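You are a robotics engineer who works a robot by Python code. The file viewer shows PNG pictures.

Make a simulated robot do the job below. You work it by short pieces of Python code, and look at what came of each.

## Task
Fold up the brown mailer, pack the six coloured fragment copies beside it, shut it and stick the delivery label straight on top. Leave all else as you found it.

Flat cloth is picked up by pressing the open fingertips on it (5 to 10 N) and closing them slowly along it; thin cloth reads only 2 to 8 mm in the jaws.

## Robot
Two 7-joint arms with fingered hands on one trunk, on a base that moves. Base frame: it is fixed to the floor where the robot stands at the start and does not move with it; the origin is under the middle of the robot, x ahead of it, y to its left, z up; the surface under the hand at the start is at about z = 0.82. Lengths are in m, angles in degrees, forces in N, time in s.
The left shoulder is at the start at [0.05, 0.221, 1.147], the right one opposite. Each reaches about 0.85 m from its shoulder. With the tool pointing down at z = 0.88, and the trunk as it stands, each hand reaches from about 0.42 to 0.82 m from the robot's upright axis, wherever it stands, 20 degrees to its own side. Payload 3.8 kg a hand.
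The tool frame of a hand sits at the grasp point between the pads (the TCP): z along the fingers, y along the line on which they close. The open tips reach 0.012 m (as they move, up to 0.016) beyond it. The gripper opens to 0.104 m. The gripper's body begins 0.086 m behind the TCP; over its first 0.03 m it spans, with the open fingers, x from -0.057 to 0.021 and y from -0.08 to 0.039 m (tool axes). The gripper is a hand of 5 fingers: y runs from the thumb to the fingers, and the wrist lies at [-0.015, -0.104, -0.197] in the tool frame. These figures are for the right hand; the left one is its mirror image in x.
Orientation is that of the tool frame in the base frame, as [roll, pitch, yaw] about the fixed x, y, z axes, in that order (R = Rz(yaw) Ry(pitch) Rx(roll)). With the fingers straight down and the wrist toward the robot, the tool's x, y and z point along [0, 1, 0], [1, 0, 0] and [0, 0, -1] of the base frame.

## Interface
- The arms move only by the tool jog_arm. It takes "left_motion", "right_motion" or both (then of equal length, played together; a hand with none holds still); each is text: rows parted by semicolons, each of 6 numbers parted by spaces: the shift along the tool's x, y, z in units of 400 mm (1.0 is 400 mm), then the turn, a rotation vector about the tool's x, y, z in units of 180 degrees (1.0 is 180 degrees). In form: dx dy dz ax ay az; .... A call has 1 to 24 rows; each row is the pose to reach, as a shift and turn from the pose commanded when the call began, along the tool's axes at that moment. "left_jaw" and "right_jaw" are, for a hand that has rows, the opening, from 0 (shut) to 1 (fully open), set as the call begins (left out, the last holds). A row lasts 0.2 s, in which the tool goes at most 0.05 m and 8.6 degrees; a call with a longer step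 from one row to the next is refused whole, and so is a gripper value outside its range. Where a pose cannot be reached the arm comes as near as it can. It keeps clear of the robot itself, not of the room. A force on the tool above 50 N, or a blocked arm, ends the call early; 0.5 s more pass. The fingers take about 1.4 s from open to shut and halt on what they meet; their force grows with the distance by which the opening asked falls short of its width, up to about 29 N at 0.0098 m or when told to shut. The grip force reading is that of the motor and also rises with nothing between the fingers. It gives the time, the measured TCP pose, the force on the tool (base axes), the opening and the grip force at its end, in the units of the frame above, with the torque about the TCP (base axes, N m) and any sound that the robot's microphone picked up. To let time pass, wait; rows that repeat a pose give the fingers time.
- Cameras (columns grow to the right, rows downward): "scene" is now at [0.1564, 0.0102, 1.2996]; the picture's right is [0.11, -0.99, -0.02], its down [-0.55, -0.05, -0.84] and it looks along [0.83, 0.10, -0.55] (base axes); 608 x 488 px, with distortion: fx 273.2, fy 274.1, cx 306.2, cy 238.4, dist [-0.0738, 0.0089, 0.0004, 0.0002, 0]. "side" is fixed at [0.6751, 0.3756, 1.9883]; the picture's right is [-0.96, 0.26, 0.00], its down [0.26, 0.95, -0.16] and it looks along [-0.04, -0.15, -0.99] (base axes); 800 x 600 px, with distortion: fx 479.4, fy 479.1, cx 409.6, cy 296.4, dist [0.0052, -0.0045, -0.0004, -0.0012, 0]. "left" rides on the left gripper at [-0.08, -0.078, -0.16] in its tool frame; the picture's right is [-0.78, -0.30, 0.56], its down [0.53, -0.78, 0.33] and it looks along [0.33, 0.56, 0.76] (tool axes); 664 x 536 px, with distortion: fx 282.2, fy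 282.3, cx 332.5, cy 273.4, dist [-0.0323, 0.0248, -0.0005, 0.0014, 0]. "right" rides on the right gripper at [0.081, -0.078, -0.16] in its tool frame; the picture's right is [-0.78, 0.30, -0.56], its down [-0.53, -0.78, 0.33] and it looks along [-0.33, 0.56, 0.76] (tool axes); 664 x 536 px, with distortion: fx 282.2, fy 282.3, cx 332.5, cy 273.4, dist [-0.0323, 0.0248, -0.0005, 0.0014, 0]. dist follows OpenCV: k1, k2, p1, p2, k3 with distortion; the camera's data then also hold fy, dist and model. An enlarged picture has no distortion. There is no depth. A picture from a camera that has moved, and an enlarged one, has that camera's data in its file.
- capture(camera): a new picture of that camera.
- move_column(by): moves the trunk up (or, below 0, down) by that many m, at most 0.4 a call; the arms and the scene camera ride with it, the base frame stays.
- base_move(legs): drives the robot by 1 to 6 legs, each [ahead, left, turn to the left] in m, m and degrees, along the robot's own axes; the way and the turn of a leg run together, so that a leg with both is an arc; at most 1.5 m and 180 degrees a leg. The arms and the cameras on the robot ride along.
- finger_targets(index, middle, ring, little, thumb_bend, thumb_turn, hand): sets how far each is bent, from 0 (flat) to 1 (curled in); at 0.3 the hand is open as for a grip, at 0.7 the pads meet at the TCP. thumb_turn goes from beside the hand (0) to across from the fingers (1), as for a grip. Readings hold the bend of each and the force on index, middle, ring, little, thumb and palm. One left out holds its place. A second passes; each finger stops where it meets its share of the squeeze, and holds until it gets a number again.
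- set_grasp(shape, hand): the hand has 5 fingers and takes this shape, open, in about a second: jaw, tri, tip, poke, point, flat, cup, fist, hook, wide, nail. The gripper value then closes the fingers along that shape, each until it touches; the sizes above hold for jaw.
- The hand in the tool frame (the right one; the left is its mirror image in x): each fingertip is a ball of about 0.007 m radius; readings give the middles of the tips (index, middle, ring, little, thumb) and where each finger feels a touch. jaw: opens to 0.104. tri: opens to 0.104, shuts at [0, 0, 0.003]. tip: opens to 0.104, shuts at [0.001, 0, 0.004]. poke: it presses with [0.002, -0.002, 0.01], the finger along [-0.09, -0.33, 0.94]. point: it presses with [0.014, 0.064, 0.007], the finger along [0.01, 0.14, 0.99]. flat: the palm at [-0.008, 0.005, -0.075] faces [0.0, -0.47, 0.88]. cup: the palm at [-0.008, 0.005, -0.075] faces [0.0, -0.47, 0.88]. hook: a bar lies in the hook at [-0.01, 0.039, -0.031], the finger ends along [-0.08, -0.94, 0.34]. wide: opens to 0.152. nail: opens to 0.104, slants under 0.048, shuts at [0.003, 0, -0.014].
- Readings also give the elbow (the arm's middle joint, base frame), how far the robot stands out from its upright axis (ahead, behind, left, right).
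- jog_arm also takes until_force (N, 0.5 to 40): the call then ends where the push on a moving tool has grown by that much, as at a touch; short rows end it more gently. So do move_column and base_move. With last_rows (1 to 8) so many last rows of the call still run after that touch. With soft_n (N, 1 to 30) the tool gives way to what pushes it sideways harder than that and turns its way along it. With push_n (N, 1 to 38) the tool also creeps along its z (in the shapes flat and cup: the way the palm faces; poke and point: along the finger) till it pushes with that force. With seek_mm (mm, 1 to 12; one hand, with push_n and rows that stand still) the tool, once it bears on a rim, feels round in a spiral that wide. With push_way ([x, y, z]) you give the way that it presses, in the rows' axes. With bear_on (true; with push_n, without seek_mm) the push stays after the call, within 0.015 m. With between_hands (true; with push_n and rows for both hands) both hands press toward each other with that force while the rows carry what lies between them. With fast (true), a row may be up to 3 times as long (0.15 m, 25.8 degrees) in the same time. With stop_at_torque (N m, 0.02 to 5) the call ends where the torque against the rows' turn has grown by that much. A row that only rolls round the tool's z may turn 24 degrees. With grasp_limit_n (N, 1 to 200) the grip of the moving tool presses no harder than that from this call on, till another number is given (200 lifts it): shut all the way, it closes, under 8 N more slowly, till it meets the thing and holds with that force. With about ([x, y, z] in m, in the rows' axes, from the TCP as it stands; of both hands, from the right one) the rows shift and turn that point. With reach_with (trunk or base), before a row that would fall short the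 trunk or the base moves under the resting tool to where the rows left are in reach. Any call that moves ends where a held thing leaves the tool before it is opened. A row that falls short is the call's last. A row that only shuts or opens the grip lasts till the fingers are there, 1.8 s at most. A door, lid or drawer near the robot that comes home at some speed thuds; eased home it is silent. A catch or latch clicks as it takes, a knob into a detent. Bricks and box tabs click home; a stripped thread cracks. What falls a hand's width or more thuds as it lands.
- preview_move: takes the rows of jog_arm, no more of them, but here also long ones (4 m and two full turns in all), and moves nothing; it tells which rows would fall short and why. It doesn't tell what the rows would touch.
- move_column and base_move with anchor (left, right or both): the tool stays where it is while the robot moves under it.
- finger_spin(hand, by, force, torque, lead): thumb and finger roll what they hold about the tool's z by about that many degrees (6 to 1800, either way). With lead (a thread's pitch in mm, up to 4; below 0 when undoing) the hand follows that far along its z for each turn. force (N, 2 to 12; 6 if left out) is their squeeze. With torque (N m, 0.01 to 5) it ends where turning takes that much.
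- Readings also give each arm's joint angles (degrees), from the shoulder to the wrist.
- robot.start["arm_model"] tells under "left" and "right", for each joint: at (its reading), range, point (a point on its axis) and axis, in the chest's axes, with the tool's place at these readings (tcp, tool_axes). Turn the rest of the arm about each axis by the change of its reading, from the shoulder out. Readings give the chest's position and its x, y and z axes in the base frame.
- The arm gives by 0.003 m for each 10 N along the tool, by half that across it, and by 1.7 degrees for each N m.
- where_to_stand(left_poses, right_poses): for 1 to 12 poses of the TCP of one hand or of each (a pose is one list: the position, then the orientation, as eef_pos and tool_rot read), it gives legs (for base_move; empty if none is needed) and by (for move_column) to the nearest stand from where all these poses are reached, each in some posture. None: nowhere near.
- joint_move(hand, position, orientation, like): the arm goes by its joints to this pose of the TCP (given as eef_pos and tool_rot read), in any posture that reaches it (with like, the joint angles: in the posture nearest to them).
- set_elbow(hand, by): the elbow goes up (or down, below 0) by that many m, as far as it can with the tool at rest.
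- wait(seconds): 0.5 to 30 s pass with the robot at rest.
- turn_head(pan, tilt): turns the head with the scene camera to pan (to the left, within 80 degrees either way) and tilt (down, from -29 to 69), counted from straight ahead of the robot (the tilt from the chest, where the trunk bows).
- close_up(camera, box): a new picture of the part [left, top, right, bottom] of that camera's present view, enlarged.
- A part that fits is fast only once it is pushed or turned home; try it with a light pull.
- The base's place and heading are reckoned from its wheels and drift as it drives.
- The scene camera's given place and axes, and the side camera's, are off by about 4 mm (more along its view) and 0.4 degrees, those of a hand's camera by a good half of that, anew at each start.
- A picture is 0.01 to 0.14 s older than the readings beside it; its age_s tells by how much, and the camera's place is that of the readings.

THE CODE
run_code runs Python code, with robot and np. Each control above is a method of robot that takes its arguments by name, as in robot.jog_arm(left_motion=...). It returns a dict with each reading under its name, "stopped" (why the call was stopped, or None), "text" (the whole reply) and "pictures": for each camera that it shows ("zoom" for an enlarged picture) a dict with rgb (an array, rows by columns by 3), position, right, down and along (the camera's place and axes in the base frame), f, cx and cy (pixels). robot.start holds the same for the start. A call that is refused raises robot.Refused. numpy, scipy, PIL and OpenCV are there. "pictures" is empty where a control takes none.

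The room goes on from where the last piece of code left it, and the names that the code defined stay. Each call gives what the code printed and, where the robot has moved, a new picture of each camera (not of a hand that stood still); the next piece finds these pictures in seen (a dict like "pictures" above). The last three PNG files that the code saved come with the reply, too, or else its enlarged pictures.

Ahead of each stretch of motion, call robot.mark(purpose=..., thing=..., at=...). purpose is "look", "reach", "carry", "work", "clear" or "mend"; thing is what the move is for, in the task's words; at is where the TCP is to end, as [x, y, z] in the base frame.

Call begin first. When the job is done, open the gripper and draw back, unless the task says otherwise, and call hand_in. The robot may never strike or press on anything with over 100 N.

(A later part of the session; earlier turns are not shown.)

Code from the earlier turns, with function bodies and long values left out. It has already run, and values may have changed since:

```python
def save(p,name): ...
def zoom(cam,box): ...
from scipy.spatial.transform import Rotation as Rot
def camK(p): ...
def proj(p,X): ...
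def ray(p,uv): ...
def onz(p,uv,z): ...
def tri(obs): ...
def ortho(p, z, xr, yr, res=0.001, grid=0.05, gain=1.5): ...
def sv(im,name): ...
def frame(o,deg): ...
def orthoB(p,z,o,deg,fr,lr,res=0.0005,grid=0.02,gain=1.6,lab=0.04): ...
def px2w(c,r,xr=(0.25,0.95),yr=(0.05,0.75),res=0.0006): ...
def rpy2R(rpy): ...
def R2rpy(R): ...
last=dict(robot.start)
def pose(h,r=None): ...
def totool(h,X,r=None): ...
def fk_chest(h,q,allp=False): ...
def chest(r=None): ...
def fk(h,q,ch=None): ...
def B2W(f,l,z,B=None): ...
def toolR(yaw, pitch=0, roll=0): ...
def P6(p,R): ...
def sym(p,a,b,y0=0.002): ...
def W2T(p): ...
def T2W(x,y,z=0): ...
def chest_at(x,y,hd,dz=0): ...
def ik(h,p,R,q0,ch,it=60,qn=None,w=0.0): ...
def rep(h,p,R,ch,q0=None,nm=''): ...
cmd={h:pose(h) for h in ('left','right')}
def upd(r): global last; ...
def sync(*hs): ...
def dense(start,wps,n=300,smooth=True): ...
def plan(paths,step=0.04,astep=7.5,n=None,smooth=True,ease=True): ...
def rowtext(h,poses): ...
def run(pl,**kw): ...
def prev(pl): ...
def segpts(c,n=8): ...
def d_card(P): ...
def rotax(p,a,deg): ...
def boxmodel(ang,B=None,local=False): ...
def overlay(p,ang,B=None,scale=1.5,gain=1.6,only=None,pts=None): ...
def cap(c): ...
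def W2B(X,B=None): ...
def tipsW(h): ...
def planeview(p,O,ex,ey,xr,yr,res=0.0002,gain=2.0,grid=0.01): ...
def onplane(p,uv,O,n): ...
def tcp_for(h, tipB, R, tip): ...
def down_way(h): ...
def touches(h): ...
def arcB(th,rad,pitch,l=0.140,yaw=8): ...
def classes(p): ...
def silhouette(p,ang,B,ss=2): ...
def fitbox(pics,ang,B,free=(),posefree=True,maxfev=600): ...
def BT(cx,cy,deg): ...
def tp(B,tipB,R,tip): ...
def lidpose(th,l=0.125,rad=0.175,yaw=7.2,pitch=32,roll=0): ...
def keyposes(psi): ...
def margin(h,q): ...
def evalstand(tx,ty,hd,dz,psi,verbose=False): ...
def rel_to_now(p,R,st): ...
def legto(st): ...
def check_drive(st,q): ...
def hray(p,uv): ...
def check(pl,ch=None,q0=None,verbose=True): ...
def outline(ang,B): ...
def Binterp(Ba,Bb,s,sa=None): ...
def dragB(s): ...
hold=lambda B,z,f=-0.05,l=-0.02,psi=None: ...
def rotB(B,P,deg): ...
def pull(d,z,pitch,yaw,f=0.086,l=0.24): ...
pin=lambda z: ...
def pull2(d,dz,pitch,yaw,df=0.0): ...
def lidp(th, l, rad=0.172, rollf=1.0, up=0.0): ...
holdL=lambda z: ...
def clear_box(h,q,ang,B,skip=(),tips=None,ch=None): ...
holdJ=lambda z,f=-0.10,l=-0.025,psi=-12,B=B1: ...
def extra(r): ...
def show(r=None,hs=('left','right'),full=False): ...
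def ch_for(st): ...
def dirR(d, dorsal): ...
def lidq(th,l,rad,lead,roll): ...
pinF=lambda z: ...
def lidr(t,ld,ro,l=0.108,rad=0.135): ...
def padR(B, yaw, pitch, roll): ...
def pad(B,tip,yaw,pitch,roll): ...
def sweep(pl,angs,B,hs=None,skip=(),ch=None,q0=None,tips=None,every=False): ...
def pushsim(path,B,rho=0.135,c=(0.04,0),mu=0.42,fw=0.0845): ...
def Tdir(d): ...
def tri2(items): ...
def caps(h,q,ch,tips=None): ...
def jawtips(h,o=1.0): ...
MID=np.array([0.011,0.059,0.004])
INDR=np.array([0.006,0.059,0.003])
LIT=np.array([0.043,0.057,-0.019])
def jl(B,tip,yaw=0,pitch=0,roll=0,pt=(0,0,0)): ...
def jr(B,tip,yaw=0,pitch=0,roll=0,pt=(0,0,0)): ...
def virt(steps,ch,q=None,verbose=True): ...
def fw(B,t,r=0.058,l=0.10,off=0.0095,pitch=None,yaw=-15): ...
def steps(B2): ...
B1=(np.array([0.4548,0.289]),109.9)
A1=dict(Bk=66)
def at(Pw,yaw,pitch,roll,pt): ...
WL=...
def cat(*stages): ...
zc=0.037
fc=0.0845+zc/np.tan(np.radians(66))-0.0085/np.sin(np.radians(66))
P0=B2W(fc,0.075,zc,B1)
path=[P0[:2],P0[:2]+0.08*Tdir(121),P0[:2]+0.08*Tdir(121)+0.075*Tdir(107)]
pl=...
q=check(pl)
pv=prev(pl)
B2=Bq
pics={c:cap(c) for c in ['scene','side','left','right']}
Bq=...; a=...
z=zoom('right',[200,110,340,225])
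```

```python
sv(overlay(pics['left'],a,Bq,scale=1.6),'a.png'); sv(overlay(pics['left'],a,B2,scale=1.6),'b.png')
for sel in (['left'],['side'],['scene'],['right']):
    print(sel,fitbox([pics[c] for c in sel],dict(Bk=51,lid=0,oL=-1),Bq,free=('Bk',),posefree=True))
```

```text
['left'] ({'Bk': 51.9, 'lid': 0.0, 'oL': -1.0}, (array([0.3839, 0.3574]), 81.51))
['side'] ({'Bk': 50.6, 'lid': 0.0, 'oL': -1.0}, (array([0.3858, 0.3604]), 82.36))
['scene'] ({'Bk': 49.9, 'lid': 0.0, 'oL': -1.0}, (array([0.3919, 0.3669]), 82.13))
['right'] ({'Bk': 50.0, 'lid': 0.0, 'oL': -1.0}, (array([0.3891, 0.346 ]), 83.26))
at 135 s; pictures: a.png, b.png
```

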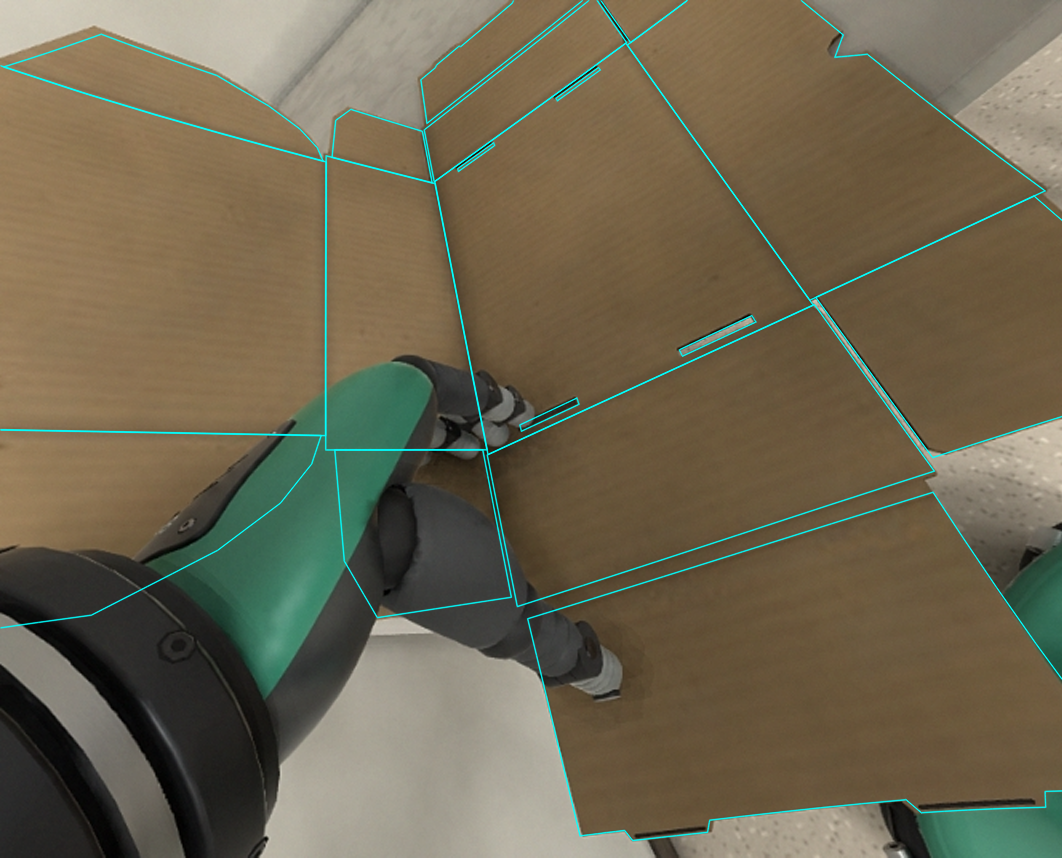

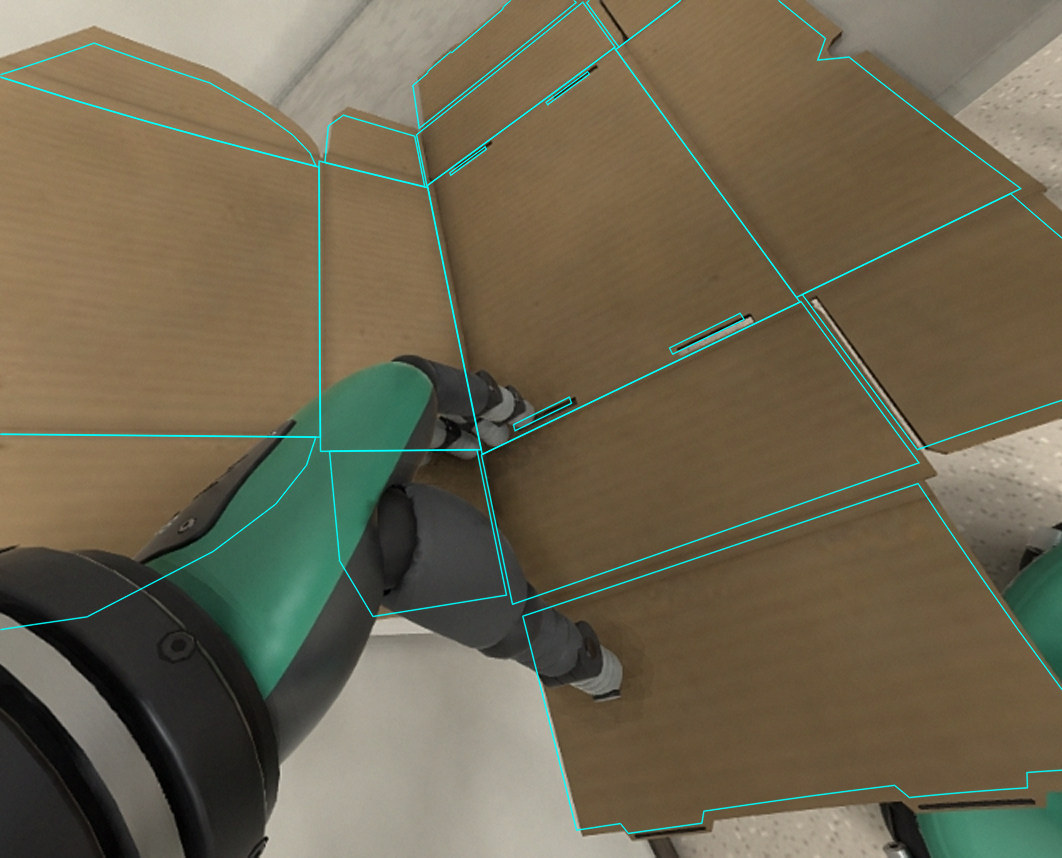

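```python
B2=(np.array([0.3845,0.358]),81.7); sync()
print(W2T(np.r_[B2[0],0]))
pinL=jl(B2,(0.008,0.015,0.0155),0,0.8,0)
pl=plan({'left':[jl(B2,(0.03,0.12,0.03),0,-1,-3),jl(B2,(0.009,0.03,0.027),0,0.8,0),pinL],
         'right':[jr(B2,(-0.195,0.116,-0.022),-15,58,0,INDR),jr(B2,(-0.142,0.112,-0.028),-12,60,0,INDR)]},step=0.03)
q=check(pl); sweep(pl,dict(Bk=55),B2,every=True); pv=prev(pl); print(pv[:200])
p,R=pl['right'][-1]; t_=p+np.array(last['right_fingertips'])@R.T; print(np.round(W2B(t_,B2),3),np.round(W2T(t_)[:,0],3))
```

```text
[0.4263374  0.30698643 0.        ]
7 rows {'ik_left': (-0.0, 6, 0.0), 'lim_left': (33.167, 6), 'ik_right': (-0.0, 6, 0.0), 'lim_right': (0.0, 1), 'wall': (0.158, 0, 'left', 'elbow'), 'backwall': (0.521, 6, 'left', 'f2'), 'card': (0.224, 0, 'right', 'f3'), 'table': (0.04, 6, 'right', 'palm2'), 'hands': (0.145, 6, 'thumb', 'f1')} {'left': [47, 10, -44, 69, 35, -58, 0], 'right': [26, 44, -84, 77, -127, -55, 172]}
left [(0, 0.003, 'f3', 'Bk'), (1, 0.014, 'f1', 'base'), (2, 0.016, 'f1', 'base'), (3, 0.017, 'f1', 'base'), (4, 0.016, 'f1', 'base'), (5, 0.013, 'thumb', 'base'), (6, 0.003, 'thumb', 'base')]
right [(0, 0.044, 'f0', 'F'), (1, 0.038, 'f0', 'F'), (2, 0.034, 'f0', 'F'), (3, 0.026, 'f0', 'F'), (4, 0.014, 'f1', 'F'), (5, 0.006, 'f1', 'F'), (6, 0.003, 'f1', 'F')]
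every row is in reach
left fingertips at the last pose, as now bent (base frame): [[0.427, 0.353, 0.833], [0.43, 0.37, 0.832], [0.433, 0.386, 0.836], [0.432, 0.402, 0.855], [0.312, 0.376, 0.833]]
righ
[[-0.142  0.112 -0.026]
 [-0.144  0.095 -0.027]
 [-0.151  0.079 -0.025]
 [-0.172  0.069 -0.018]
 [-0.203  0.119 -0.131]] [0.28  0.296 0.31  0.314 0.257]
at 137 s; pictures: scene, side
```

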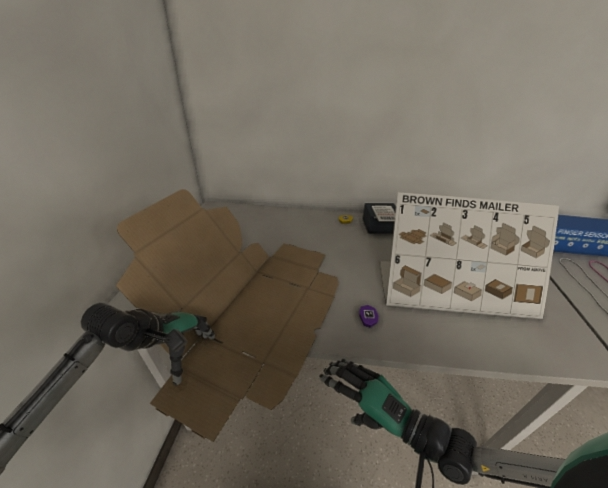

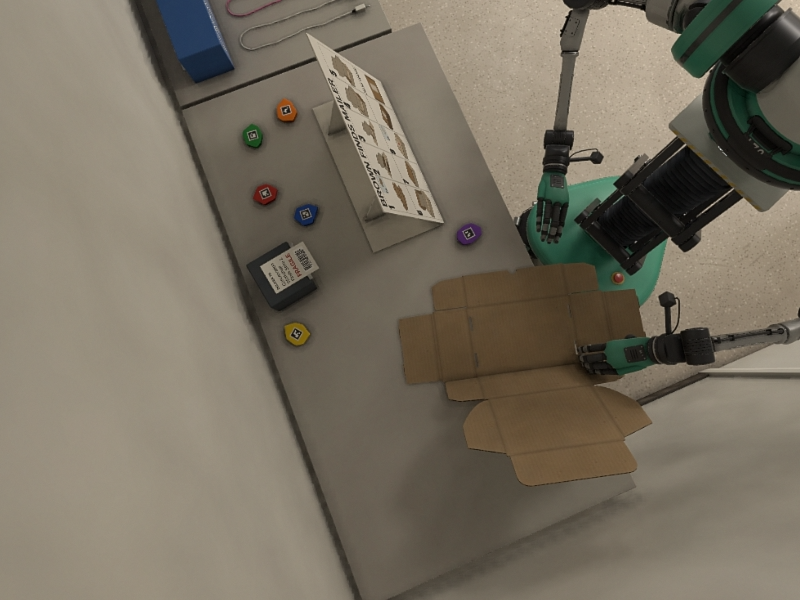

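```python
pl=plan({'left':[jl(B2,(0.03,0.12,0.03),0,-1,-3),jl(B2,(0.009,0.03,0.027),0,0.5,0),jl(B2,(0.008,0.015,0.0155),0,0.3,0)],
         'right':[jr(B2,(-0.195,0.116,-0.026),-15,58,0,INDR),jr(B2,(-0.142,0.113,-0.033),-12,60,0,INDR)]},step=0.03)
pv=prev(pl); print(pv[:60])
if pv.startswith('every row'):
    robot.mark(purpose='reach',thing='brown mailer',at=list(map(float,pl['left'][-1][0])))
    r=run(pl); show(r)
    if not r['stopped']:
        robot.mark(purpose='work',thing='brown mailer',at=list(map(float,pl['left'][-1][0])))
        r=run({'left':[cmd['left']]*3},push_n=16,bear_on=True); show(r)
    pics={c:cap(c) for c in ['scene','side','left','right']}
    a,Bq=fitbox([pics['side'],pics['left']],dict(Bk=60,lid=0),B2,free=('Bk',),posefree=True); print(a,Bq)
    sv(overlay(pics['left'],a,Bq),'a.png')
```

```text
every row is in reach
left fingertips at the last pose, as n
t 140.8 stopped: None {}
  left [0.3703, 0.3669, 0.835] [179.7, 0.1, 81.5] F [-0.2, 0.4, -0.2] w 0.1008 ff [0.0, 0.0, 0.0, 0.1, 0.1, 0.1] q [47, 10, -44, 69, 35, -59, 0] elbT [-0.007, 0.433, 1.022]
  right [0.2477, 0.2035, 0.7398] [119.9, 0.0, 159.5] F [0.1, -0.6, 0.2] w 0.1 ff [0.1, 0.1, 0.0, 0.1, 0.0, 0.0] q [25, 43, -83, 75, -128, -56, 172] elbT [0.099, -0.223, 1.004]
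t 141.8 stopped: None {}
  left [0.3717, 0.3672, 0.8327] [178.4, 0.0, 81.7] F [-3.2, 1.0, 13.9] w 0.1 ff [0.0, 11.0, 0.0, 0.1, 3.0, 0.0] q [46, 10, -44, 68, 34, -57, 0] elbT [-0.006, 0.43, 1.019]
  right [0.247, 0.2029, 0.7401] [119.8, 0.0, 159.5] F [-0.5, 0.7, -0.5] w 0.1 ff [0.1, 0.0, 0.0, 0.1, 0.0, 0.0] q [25, 43, -83, 75, -128, -56, 172] elbT [0.098, -0.223, 1.008]
{'Bk': 49.7, 'lid': 0.0} (array([0.392 , 0.3579]), 82.3)
at 142 s; pictures: scene, right, left, side, a.png
```

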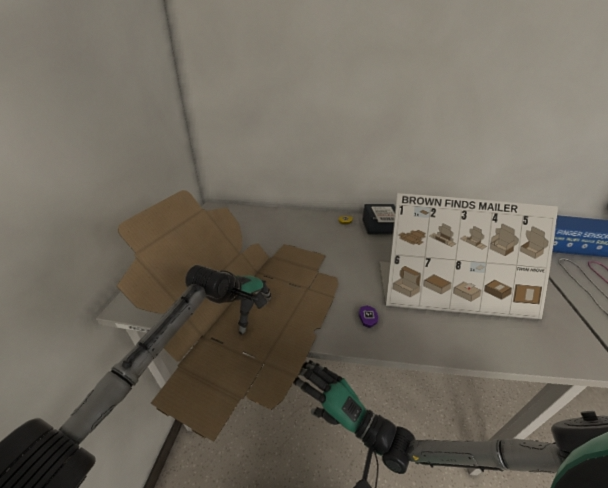

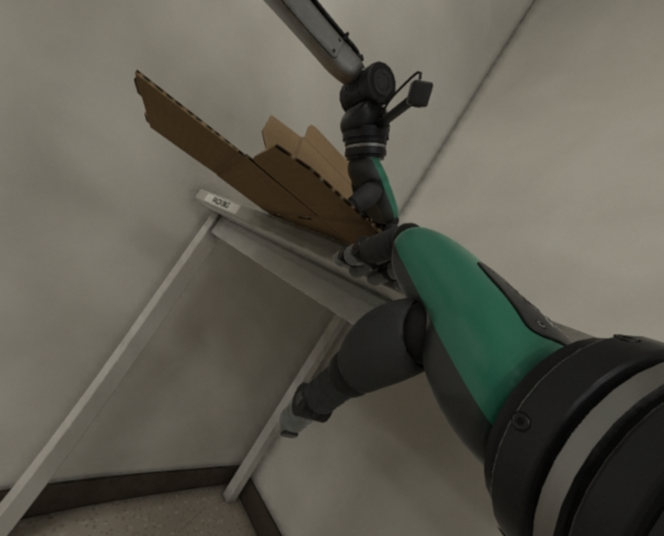

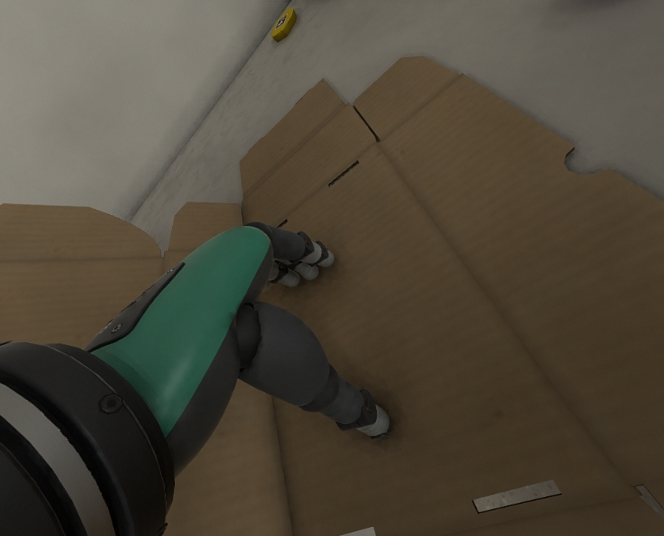

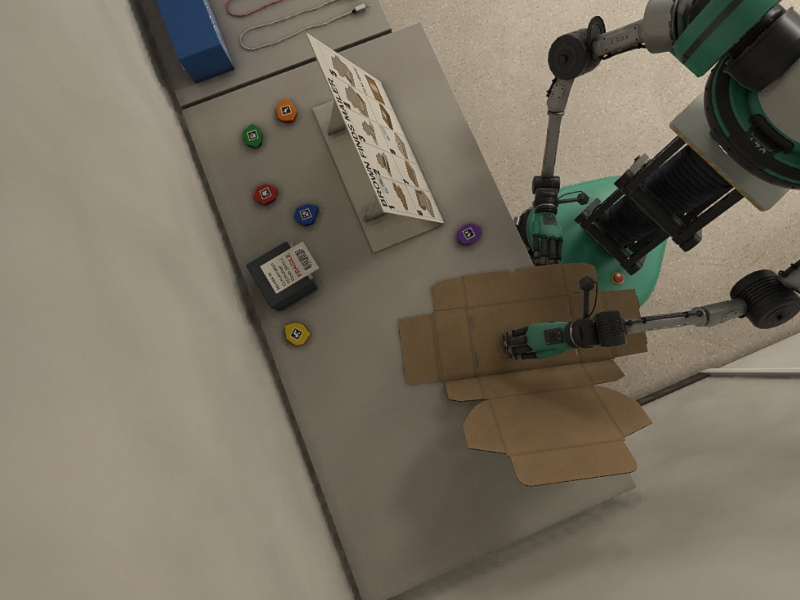

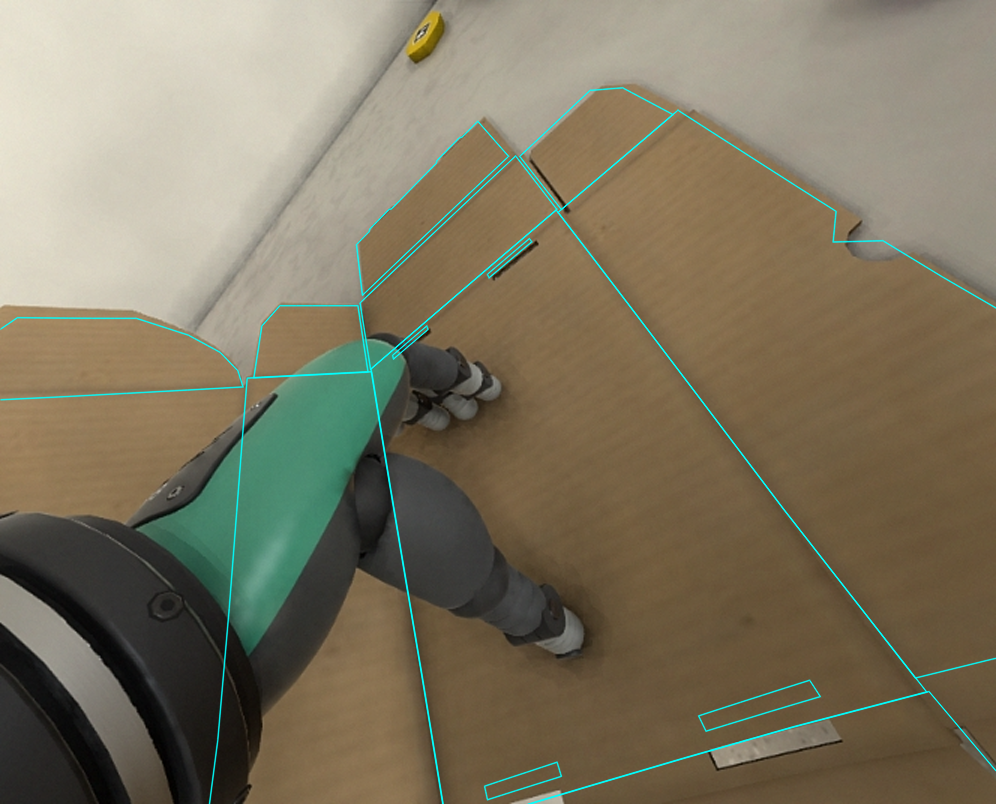

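```python
B2=(np.array([0.3845,0.358]),81.7); sync('right')
def fwp(t): return fw(B2,t,r=np.interp(t,[0,60,150],[0.058,0.062,0.062]),l=0.110,pitch=np.interp(t,[0,40,150],[60,57,42]),yaw=np.interp(t,[0,60],[-12,-6]))
pl={'right':[fwp(t) for t in (0,12,24,36,48,60,72,84,96,108,120,130,140,150)]}
q=check(pl); print(prev(pl)[:100])
angs=[dict(Bk=50,F=t) for t in (0,12,24,36,48,60,72,84,96,108,120,130,140,150)]
sweep(pl,angs,B2,every=True); sweep(pl,angs,B2,skip=('F','eFL'))
print(clear_box('left',last['left_joint angles'],dict(Bk=50,F=152),B2,skip=('base',))[:3])
LOG=[]
def meas(t0,keys=('F',),base=None,cams=('side','scene','left','right'),h='right',B=None):
    global pics
    pics={c:cap(c) for c in ['scene','side','left','right']}
    A=dict(base or dict(Bk=50)); A[keys[0]]=t0
    a_,_=fitbox([pics[c] for c in cams],A,B or B2,free=keys,posefree=False,maxfev=80)
    return a_
```

```text
14 rows {'ik_right': (-0.0, 13, 0.0), 'lim_right': (0.0, 3), 'wall': (0.24, 0, 'left', 'elbow'), 'backwall': (0.521, 13, 'left', 'f2'), 'card': (0.209, 13, 'right', 'j6'), 'table': (0.037, 1, 'right', 'palm2'), 'hands': (0.028, 13, 'thumb', 'f1')} {'right': [36, 47, -74, 98, -104, -12, 153]}
every row is in reach
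right fingertips at the last pose, as now bent (base frame): [[0.27, 0.339, 0.
right [(0, -0.008, 'f0', 'F'), (1, -0.007, 'f1', 'F'), (2, -0.007, 'f1', 'F'), (3, -0.004, 'f1', 'F'), (4, -0.0, 'f1', 'F'), (5, 0.002, 'f0', 'F'), (6, 0.002, 'f0', 'F'), (7, 0.002, 'f0', 'F'), (8, 0.003, 'f0', 'F'), (9, 0.003, 'f0', 'F'), (10, 0.003, 'f0', 'F'), (11, 0.003, 'f0', 'F'), (12, 0.003, 'f1', 'F'), (13, 0.003, 'f1', 'F')]
right [(13, 0.032, 'f1', 'base'), (12, 0.04, 'f1', 'base'), (11, 0.047, 'f1', 'base'), (0, 0.052, 'f0', 'base'), (10, 0.052, 'f1', 'base')]
[(0.004, 'f0', 'F'), (0.008, 'f0', 'F'), (0.012, 'thumb', 'F')]
at 144 s; pictures: scene, left, side
```

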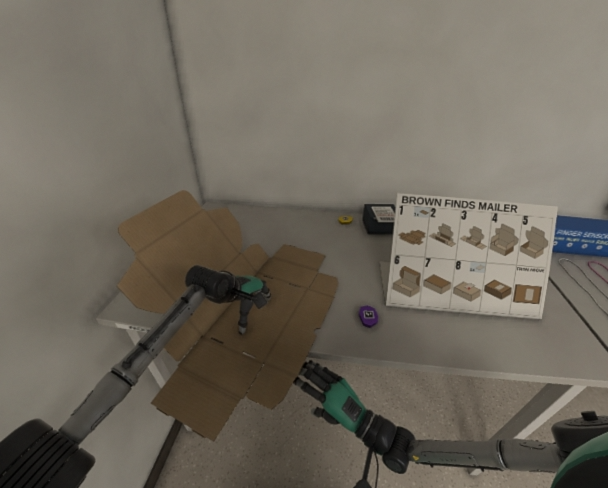

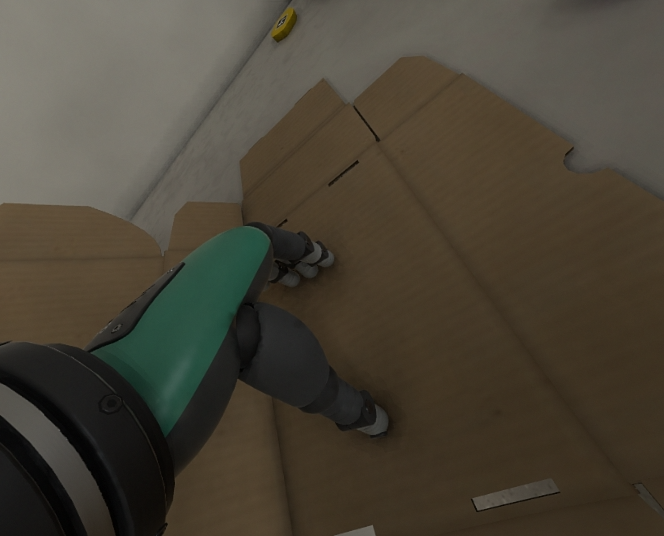

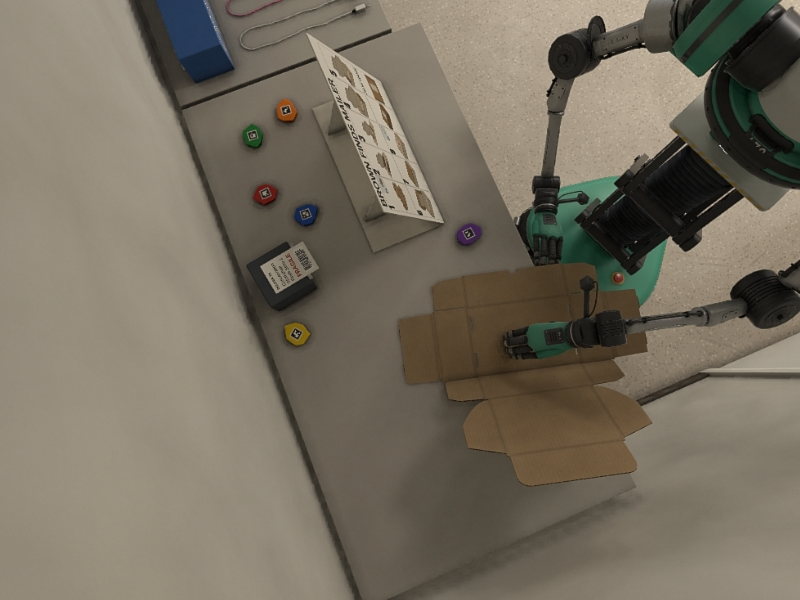

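```python
def fold_to(ts,tguess):
    pl={'right':[fwp(t) for t in ts]}
    robot.mark(purpose='work',thing='brown mailer',at=list(map(float,pl['right'][-1][0])))
    r=run(pl); show(r)
    a_=meas(tguess); T=W2B(tipsW('right'),B2); rr=np.hypot(T[:4,0]+0.0845,T[:4,2]-0.0015)
    ff=np.array(last['right_finger forces'][:4]); LOG.append((a_['F'],float(ff@rr),last['time_s']))
    print(a_,'r',np.round(rr,3),'M',round(float(ff@rr),3),r.get('right_touch'))
    return r
r=fold_to((-8,2,14,26,38,48),48)
```

```text
t 145.7 stopped: None {}
  left [0.3733, 0.3676, 0.8333] [178.5, -0.1, 81.9] F [-2.0, 2.0, 14.5] w 0.0941 ff [0.0, 9.6, 0.0, 0.0, 4.7, 0.1] q [46, 10, -44, 68, 34, -57, 0] elbT [-0.006, 0.43, 1.018]
  right [0.2526, 0.2054, 0.8118] [123.9, 0.2, 164.5] F [-0.7, -3.4, -2.6] w 0.1017 ff [0.0, 3.7, 0.0, 0.0, 0.0, 0.1] q [31, 56, -82, 95, -127, -42, 173] elbT [0.113, -0.265, 1.057]
{'Bk': 50.0, 'F': 47.6} r [0.063 0.064 0.069 0.09 ] M 0.238 [None, [-0.0101, 0.0737, -0.011], None, None, None]
at 146 s; pictures: scene, right, side
```

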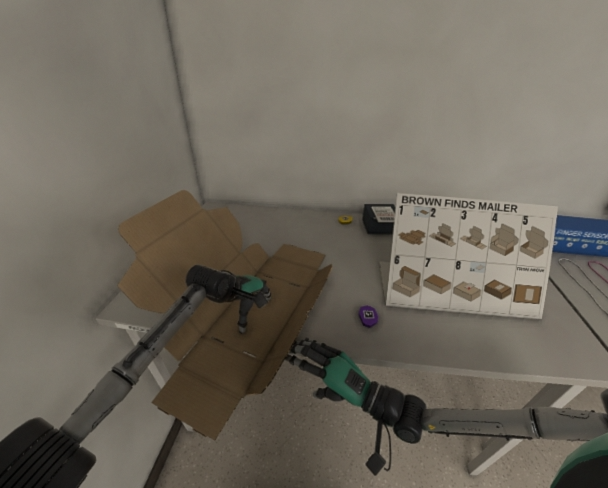

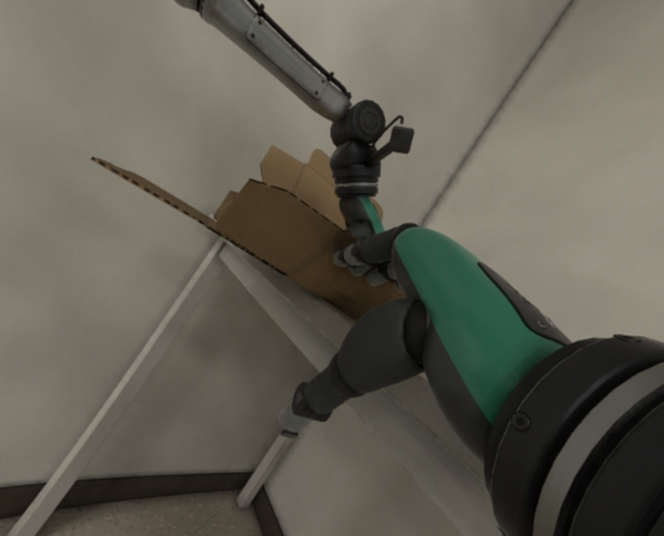

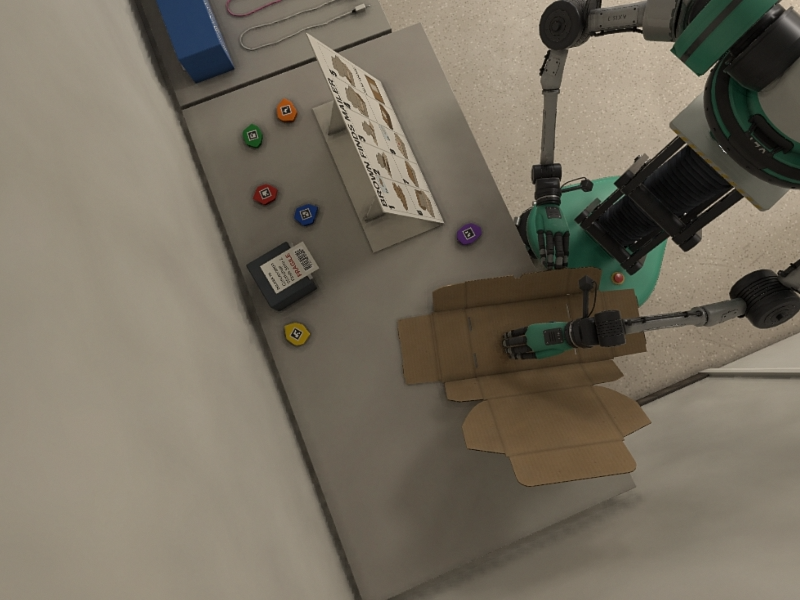

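```python
def touchM(r,h='right',hinge=(-0.0845,0.0015)):
    p,R=pose(h); M=0
    for t_,f_ in zip(r.get(h+'_touch') or [],last[h+'_finger forces']):
        if t_ is not None:
            X=W2B(p+R@np.array(t_),B2); M+=f_*np.hypot(X[0]-hinge[0],X[2]-hinge[1]); print('  touch',np.round(X,3),f_,'ang',round(float(np.degrees(np.arctan2(X[2]-hinge[1],hinge[0]-X[0]))),1))
    print('  M',round(M,3))
r=fold_to((60,72,84,96,108),105); touchM(r)
r=fold_to((119,130),128); touchM(r)
sv(overlay(pics['left'],dict(Bk=50,F=LOG[-1][0]),B2),'a.png')
```

```text
t 147.5 stopped: None {}
  left [0.373, 0.3665, 0.8312] [178.5, 0.0, 81.6] F [1.2, 2.8, 15.3] w 0.0923 ff [0.1, 9.9, 0.1, 0.1, 5.7, 0.1] q [46, 10, -44, 68, 34, -57, 0] elbT [-0.007, 0.434, 1.022]
  right [0.2591, 0.2558, 0.8423] [131.7, 0.0, 165.6] F [-0.5, -3.7, -0.2] w 0.1018 ff [0.7, 3.1, 0.1, 0.0, 0.1, 0.1] q [37, 54, -79, 103, -114, -23, 163] elbT [0.131, -0.252, 1.06]
{'Bk': 50.0, 'F': 103.7} r [0.066 0.065 0.067 0.078] M 0.253 [[0.0106, 0.069, 0.0065], [-0.0075, 0.0633, 0.0107], None, None, None]
  touch [-0.068  0.114  0.069] 0.7 ang 103.9
  touch [-0.07   0.097  0.062] 3.1 ang 103.2
  M 0.243
t 148.6 stopped: None {}
  left [0.3729, 0.3669, 0.8312] [178.5, 0.0, 81.6] F [2.5, 2.5, 14.8] w 0.0919 ff [0.0, 10.2, 0.1, 0.0, 5.2, 0.0] q [46, 10, -44, 68, 34, -57, 0] elbT [-0.007, 0.434, 1.022]
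  right [0.2626, 0.2768, 0.8371] [134.8, -0.1, 165.9] F [-0.5, -2.8, 0.3] w 0.1018 ff [0.1, 2.9, 0.0, 0.1, 0.1, 0.1] q [37, 51, -77, 101, -109, -17, 159] elbT [0.136, -0.24, 1.049]
{'Bk': 50.0, 'F': 123.9} r [0.064 0.065 0.065 0.07 ] M 0.201 [None, [-0.0072, 0.064, 0.0099], None, None, None]
  touch [-0.047  0.096  0.056] 2.9 ang 124.9
  M 0.191
at 149 s; pictures: scene, right, side, a.png
```

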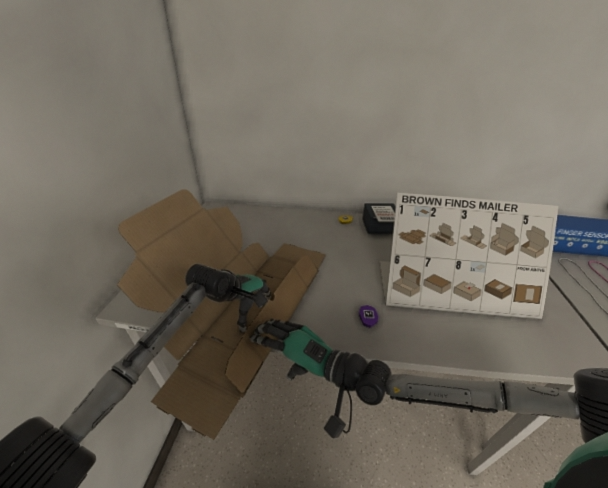

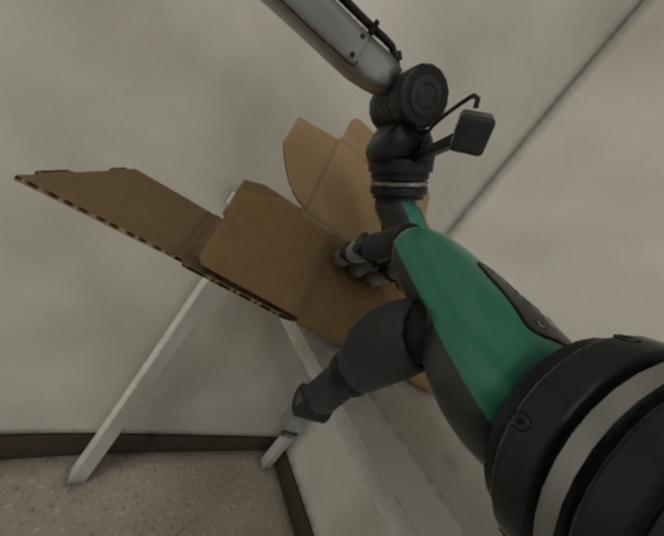

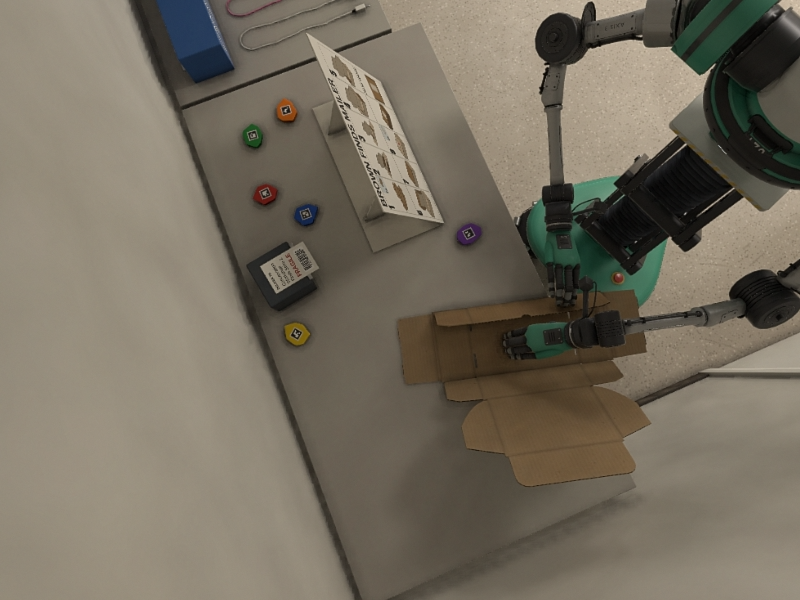

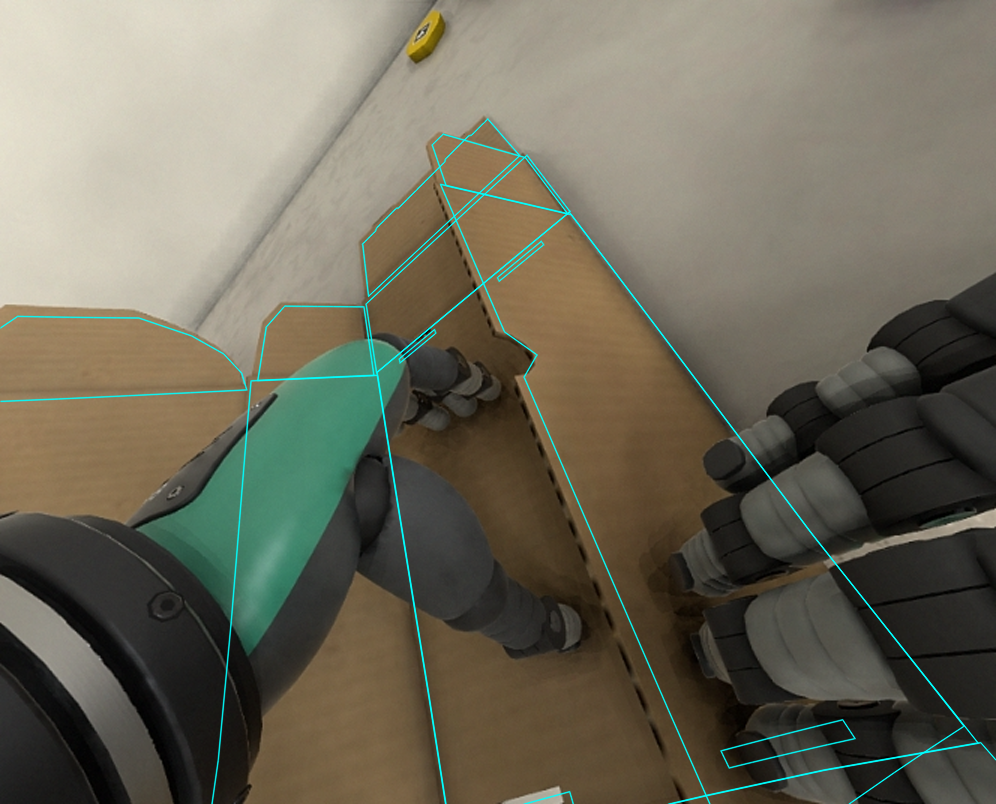

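```python
r=fold_to((138,145),138); touchM(r)
if max(last['right_finger forces'])<7:
    r=fold_to((151,156),148); touchM(r)
a_=meas(LOG[-1][0],keys=('F','eFL','eFR','oL')); print(a_)
sv(overlay(pics['left'],a_,B2),'a.png'); sv(overlay(pics['right'],a_,B2),'b.png')
```

```text
t 149.8 stopped: None {}
  left [0.3733, 0.3666, 0.8312] [178.5, -0.1, 81.5] F [3.1, 3.0, 15.5] w 0.0928 ff [0.0, 9.9, 0.1, 0.1, 5.2, 0.1] q [46, 10, -44, 68, 34, -57, 0] elbT [-0.007, 0.434, 1.022]
  right [0.2644, 0.2882, 0.8294] [136.5, 0.1, 165.9] F [-1.5, -4.3, 2.6] w 0.1023 ff [0.0, 5.6, 0.0, 0.0, 0.0, 0.0] q [36, 48, -74, 100, -106, -13, 155] elbT [0.135, -0.232, 1.04]
{'Bk': 50.0, 'F': 131.0} r [0.064 0.064 0.064 0.065] M 0.361 [None, [-0.0068, 0.0631, 0.0101], None, None, None]
  touch [-0.035  0.097  0.046] 5.6 ang 138.6
  M 0.372
t 150.9 stopped: None {}
  left [0.3738, 0.3683, 0.833] [178.2, -0.3, 81.8] F [3.4, 4.1, 14.9] w 0.0929 ff [0.1, 11.2, 0.0, 0.0, 4.4, 0.0] q [46, 10, -44, 68, 34, -57, -1] elbT [-0.007, 0.434, 1.022]
  right [0.2633, 0.2936, 0.8268] [136.3, 0.2, 165.6] F [-2.3, -10.2, 7.6] w 0.1021 ff [0.3, 13.0, 0.1, 0.0, 0.0, 0.0] q [36, 47, -75, 98, -107, -14, 154] elbT [0.138, -0.225, 1.036]
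{'Bk': 50.0, 'F': 124.2} r [0.066 0.067 0.065 0.065] M 0.897 [None, [-0.0071, 0.0654, 0.0094], None, None, None]
  touch [-0.028  0.098  0.045] 13.0 ang 142.0
  M 0.924
{'Bk': 50.0, 'F': 135.4, 'eFL': 4.6, 'eFR': -8.3, 'oL': -0.4}
at 153 s; pictures: scene, right, side, a.png, b.png
```

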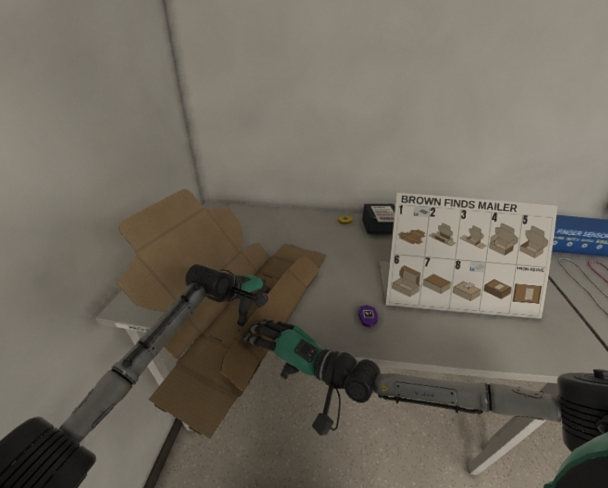

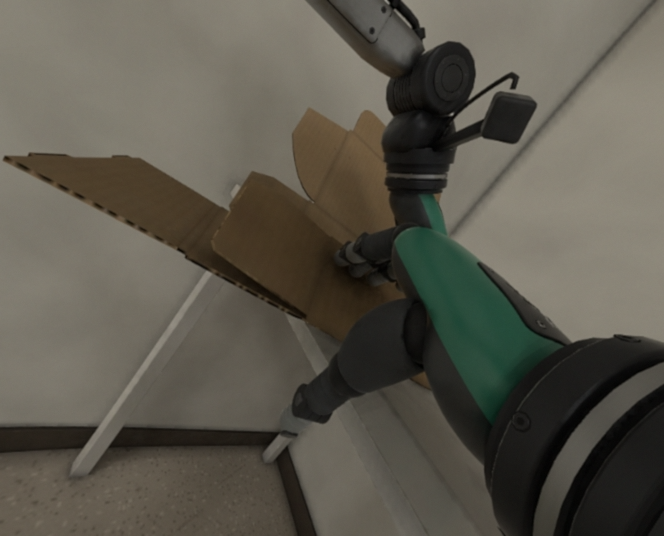

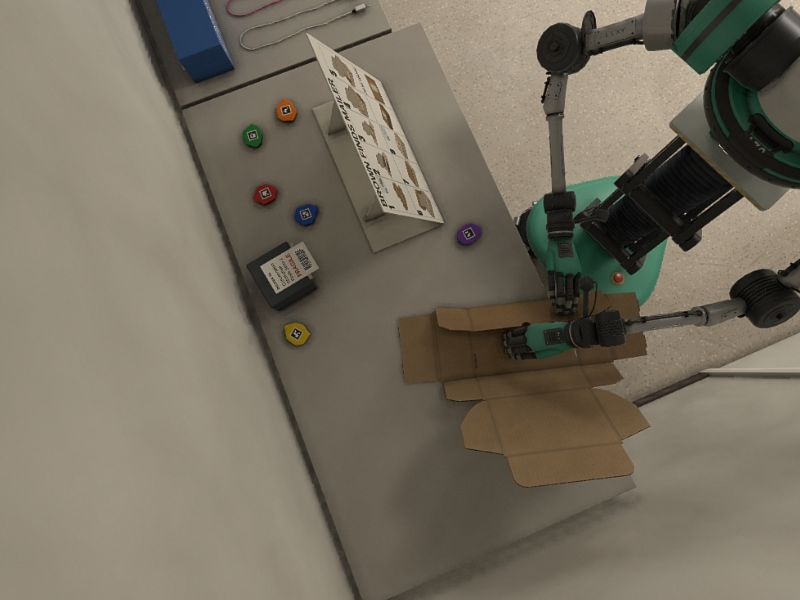

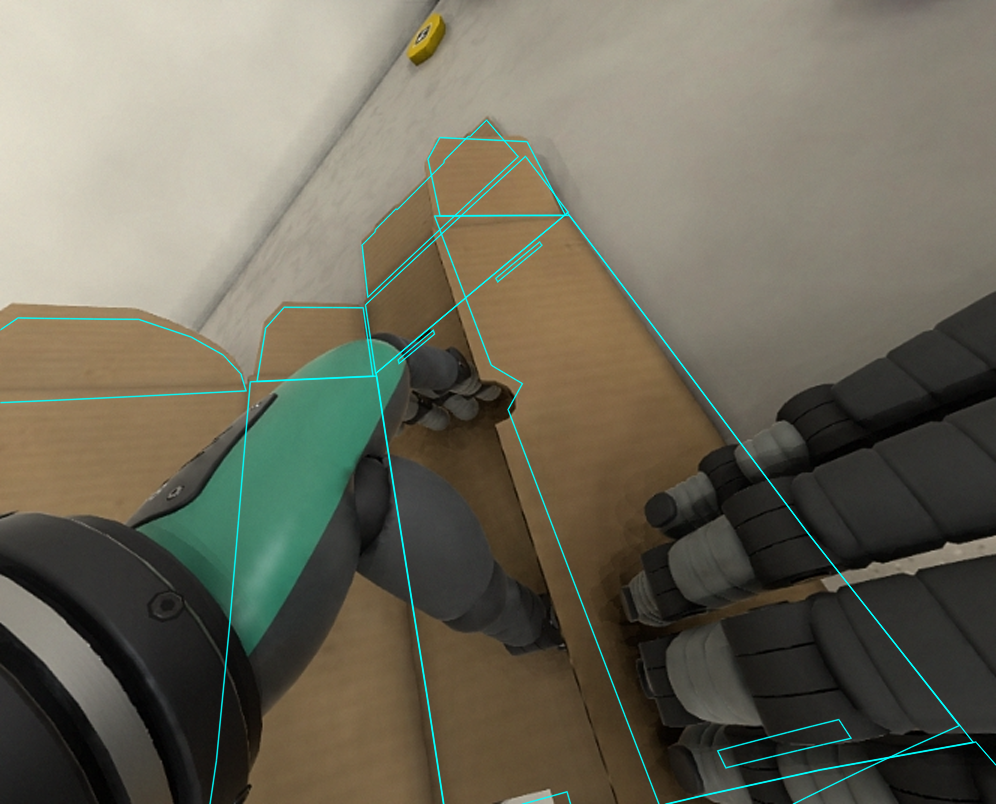

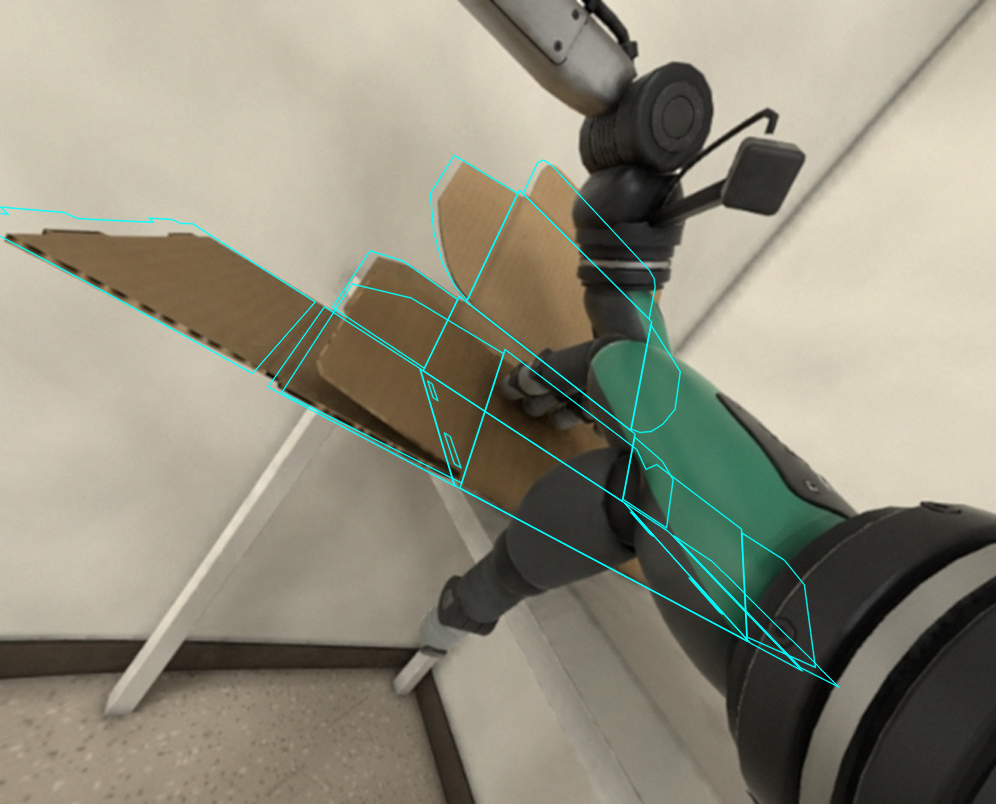

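```python
r=fold_to((146,134,120,106,96),95); touchM(r)
r=fold_to((86,76,66,58),75); touchM(r)
a_,Bq=fitbox([pics[c] for c in ('side','left','right','scene')],dict(Bk=50,F=LOG[-1][0],oL=-1),B2,free=('F','eFL','eFR','Bk'),posefree=True); print(a_,Bq)
sv(overlay(pics['left'],a_,Bq),'a.png'); sv(overlay(pics['right'],a_,Bq),'b.png')
```

```text
t 155.2 stopped: None {}
  left [0.3726, 0.3677, 0.8328] [178.3, -0.1, 81.6] F [-2.4, 2.7, 16.9] w 0.0911 ff [0.1, 11.7, 0.0, 0.0, 4.9, 0.1] q [46, 10, -44, 68, 34, -57, 0] elbT [-0.007, 0.433, 1.019]
  right [0.2575, 0.2455, 0.8397] [130.7, 0.4, 165.7] F [-0.6, -0.2, -0.4] w 0.1019 ff [0.4, 0.4, 0.1, 0.0, 0.0, 0.1] q [38, 56, -82, 103, -115, -26, 165] elbT [0.134, -0.26, 1.062]
{'Bk': 50.0, 'F': 89.2} r [0.061 0.063 0.065 0.079] M 0.056 [[0.0107, 0.0652, 0.0075], None, None, None, None]
  touch [-0.081  0.115  0.064] 0.4 ang 93.6
  M 0.025
t 156.7 stopped: None {}
  left [0.373, 0.3678, 0.8327] [178.5, -0.1, 81.7] F [-1.1, 1.7, 16.4] w 0.0911 ff [0.0, 11.2, 0.1, 0.0, 5.5, 0.1] q [46, 10, -44, 68, 34, -57, 0] elbT [-0.005, 0.432, 1.017]
  right [0.252, 0.2141, 0.8196] [125.5, 0.3, 165.6] F [0.4, 0.2, 0.3] w 0.101 ff [0.1, 0.1, 0.0, 0.0, 0.0, 0.0] q [36, 57, -86, 98, -123, -39, 172] elbT [0.129, -0.264, 1.066]
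{'Bk': 50.0, 'F': 80.6} r [0.062 0.062 0.066 0.085] M 0.012 None
  M 0
{'Bk': 50.1, 'F': 79.0, 'oL': -1.0, 'eFL': 3.7, 'eFR': -0.1} (array([0.3892, 0.3586]), 80.69)
at 157 s; pictures: scene, right, side, a.png, b.png
```

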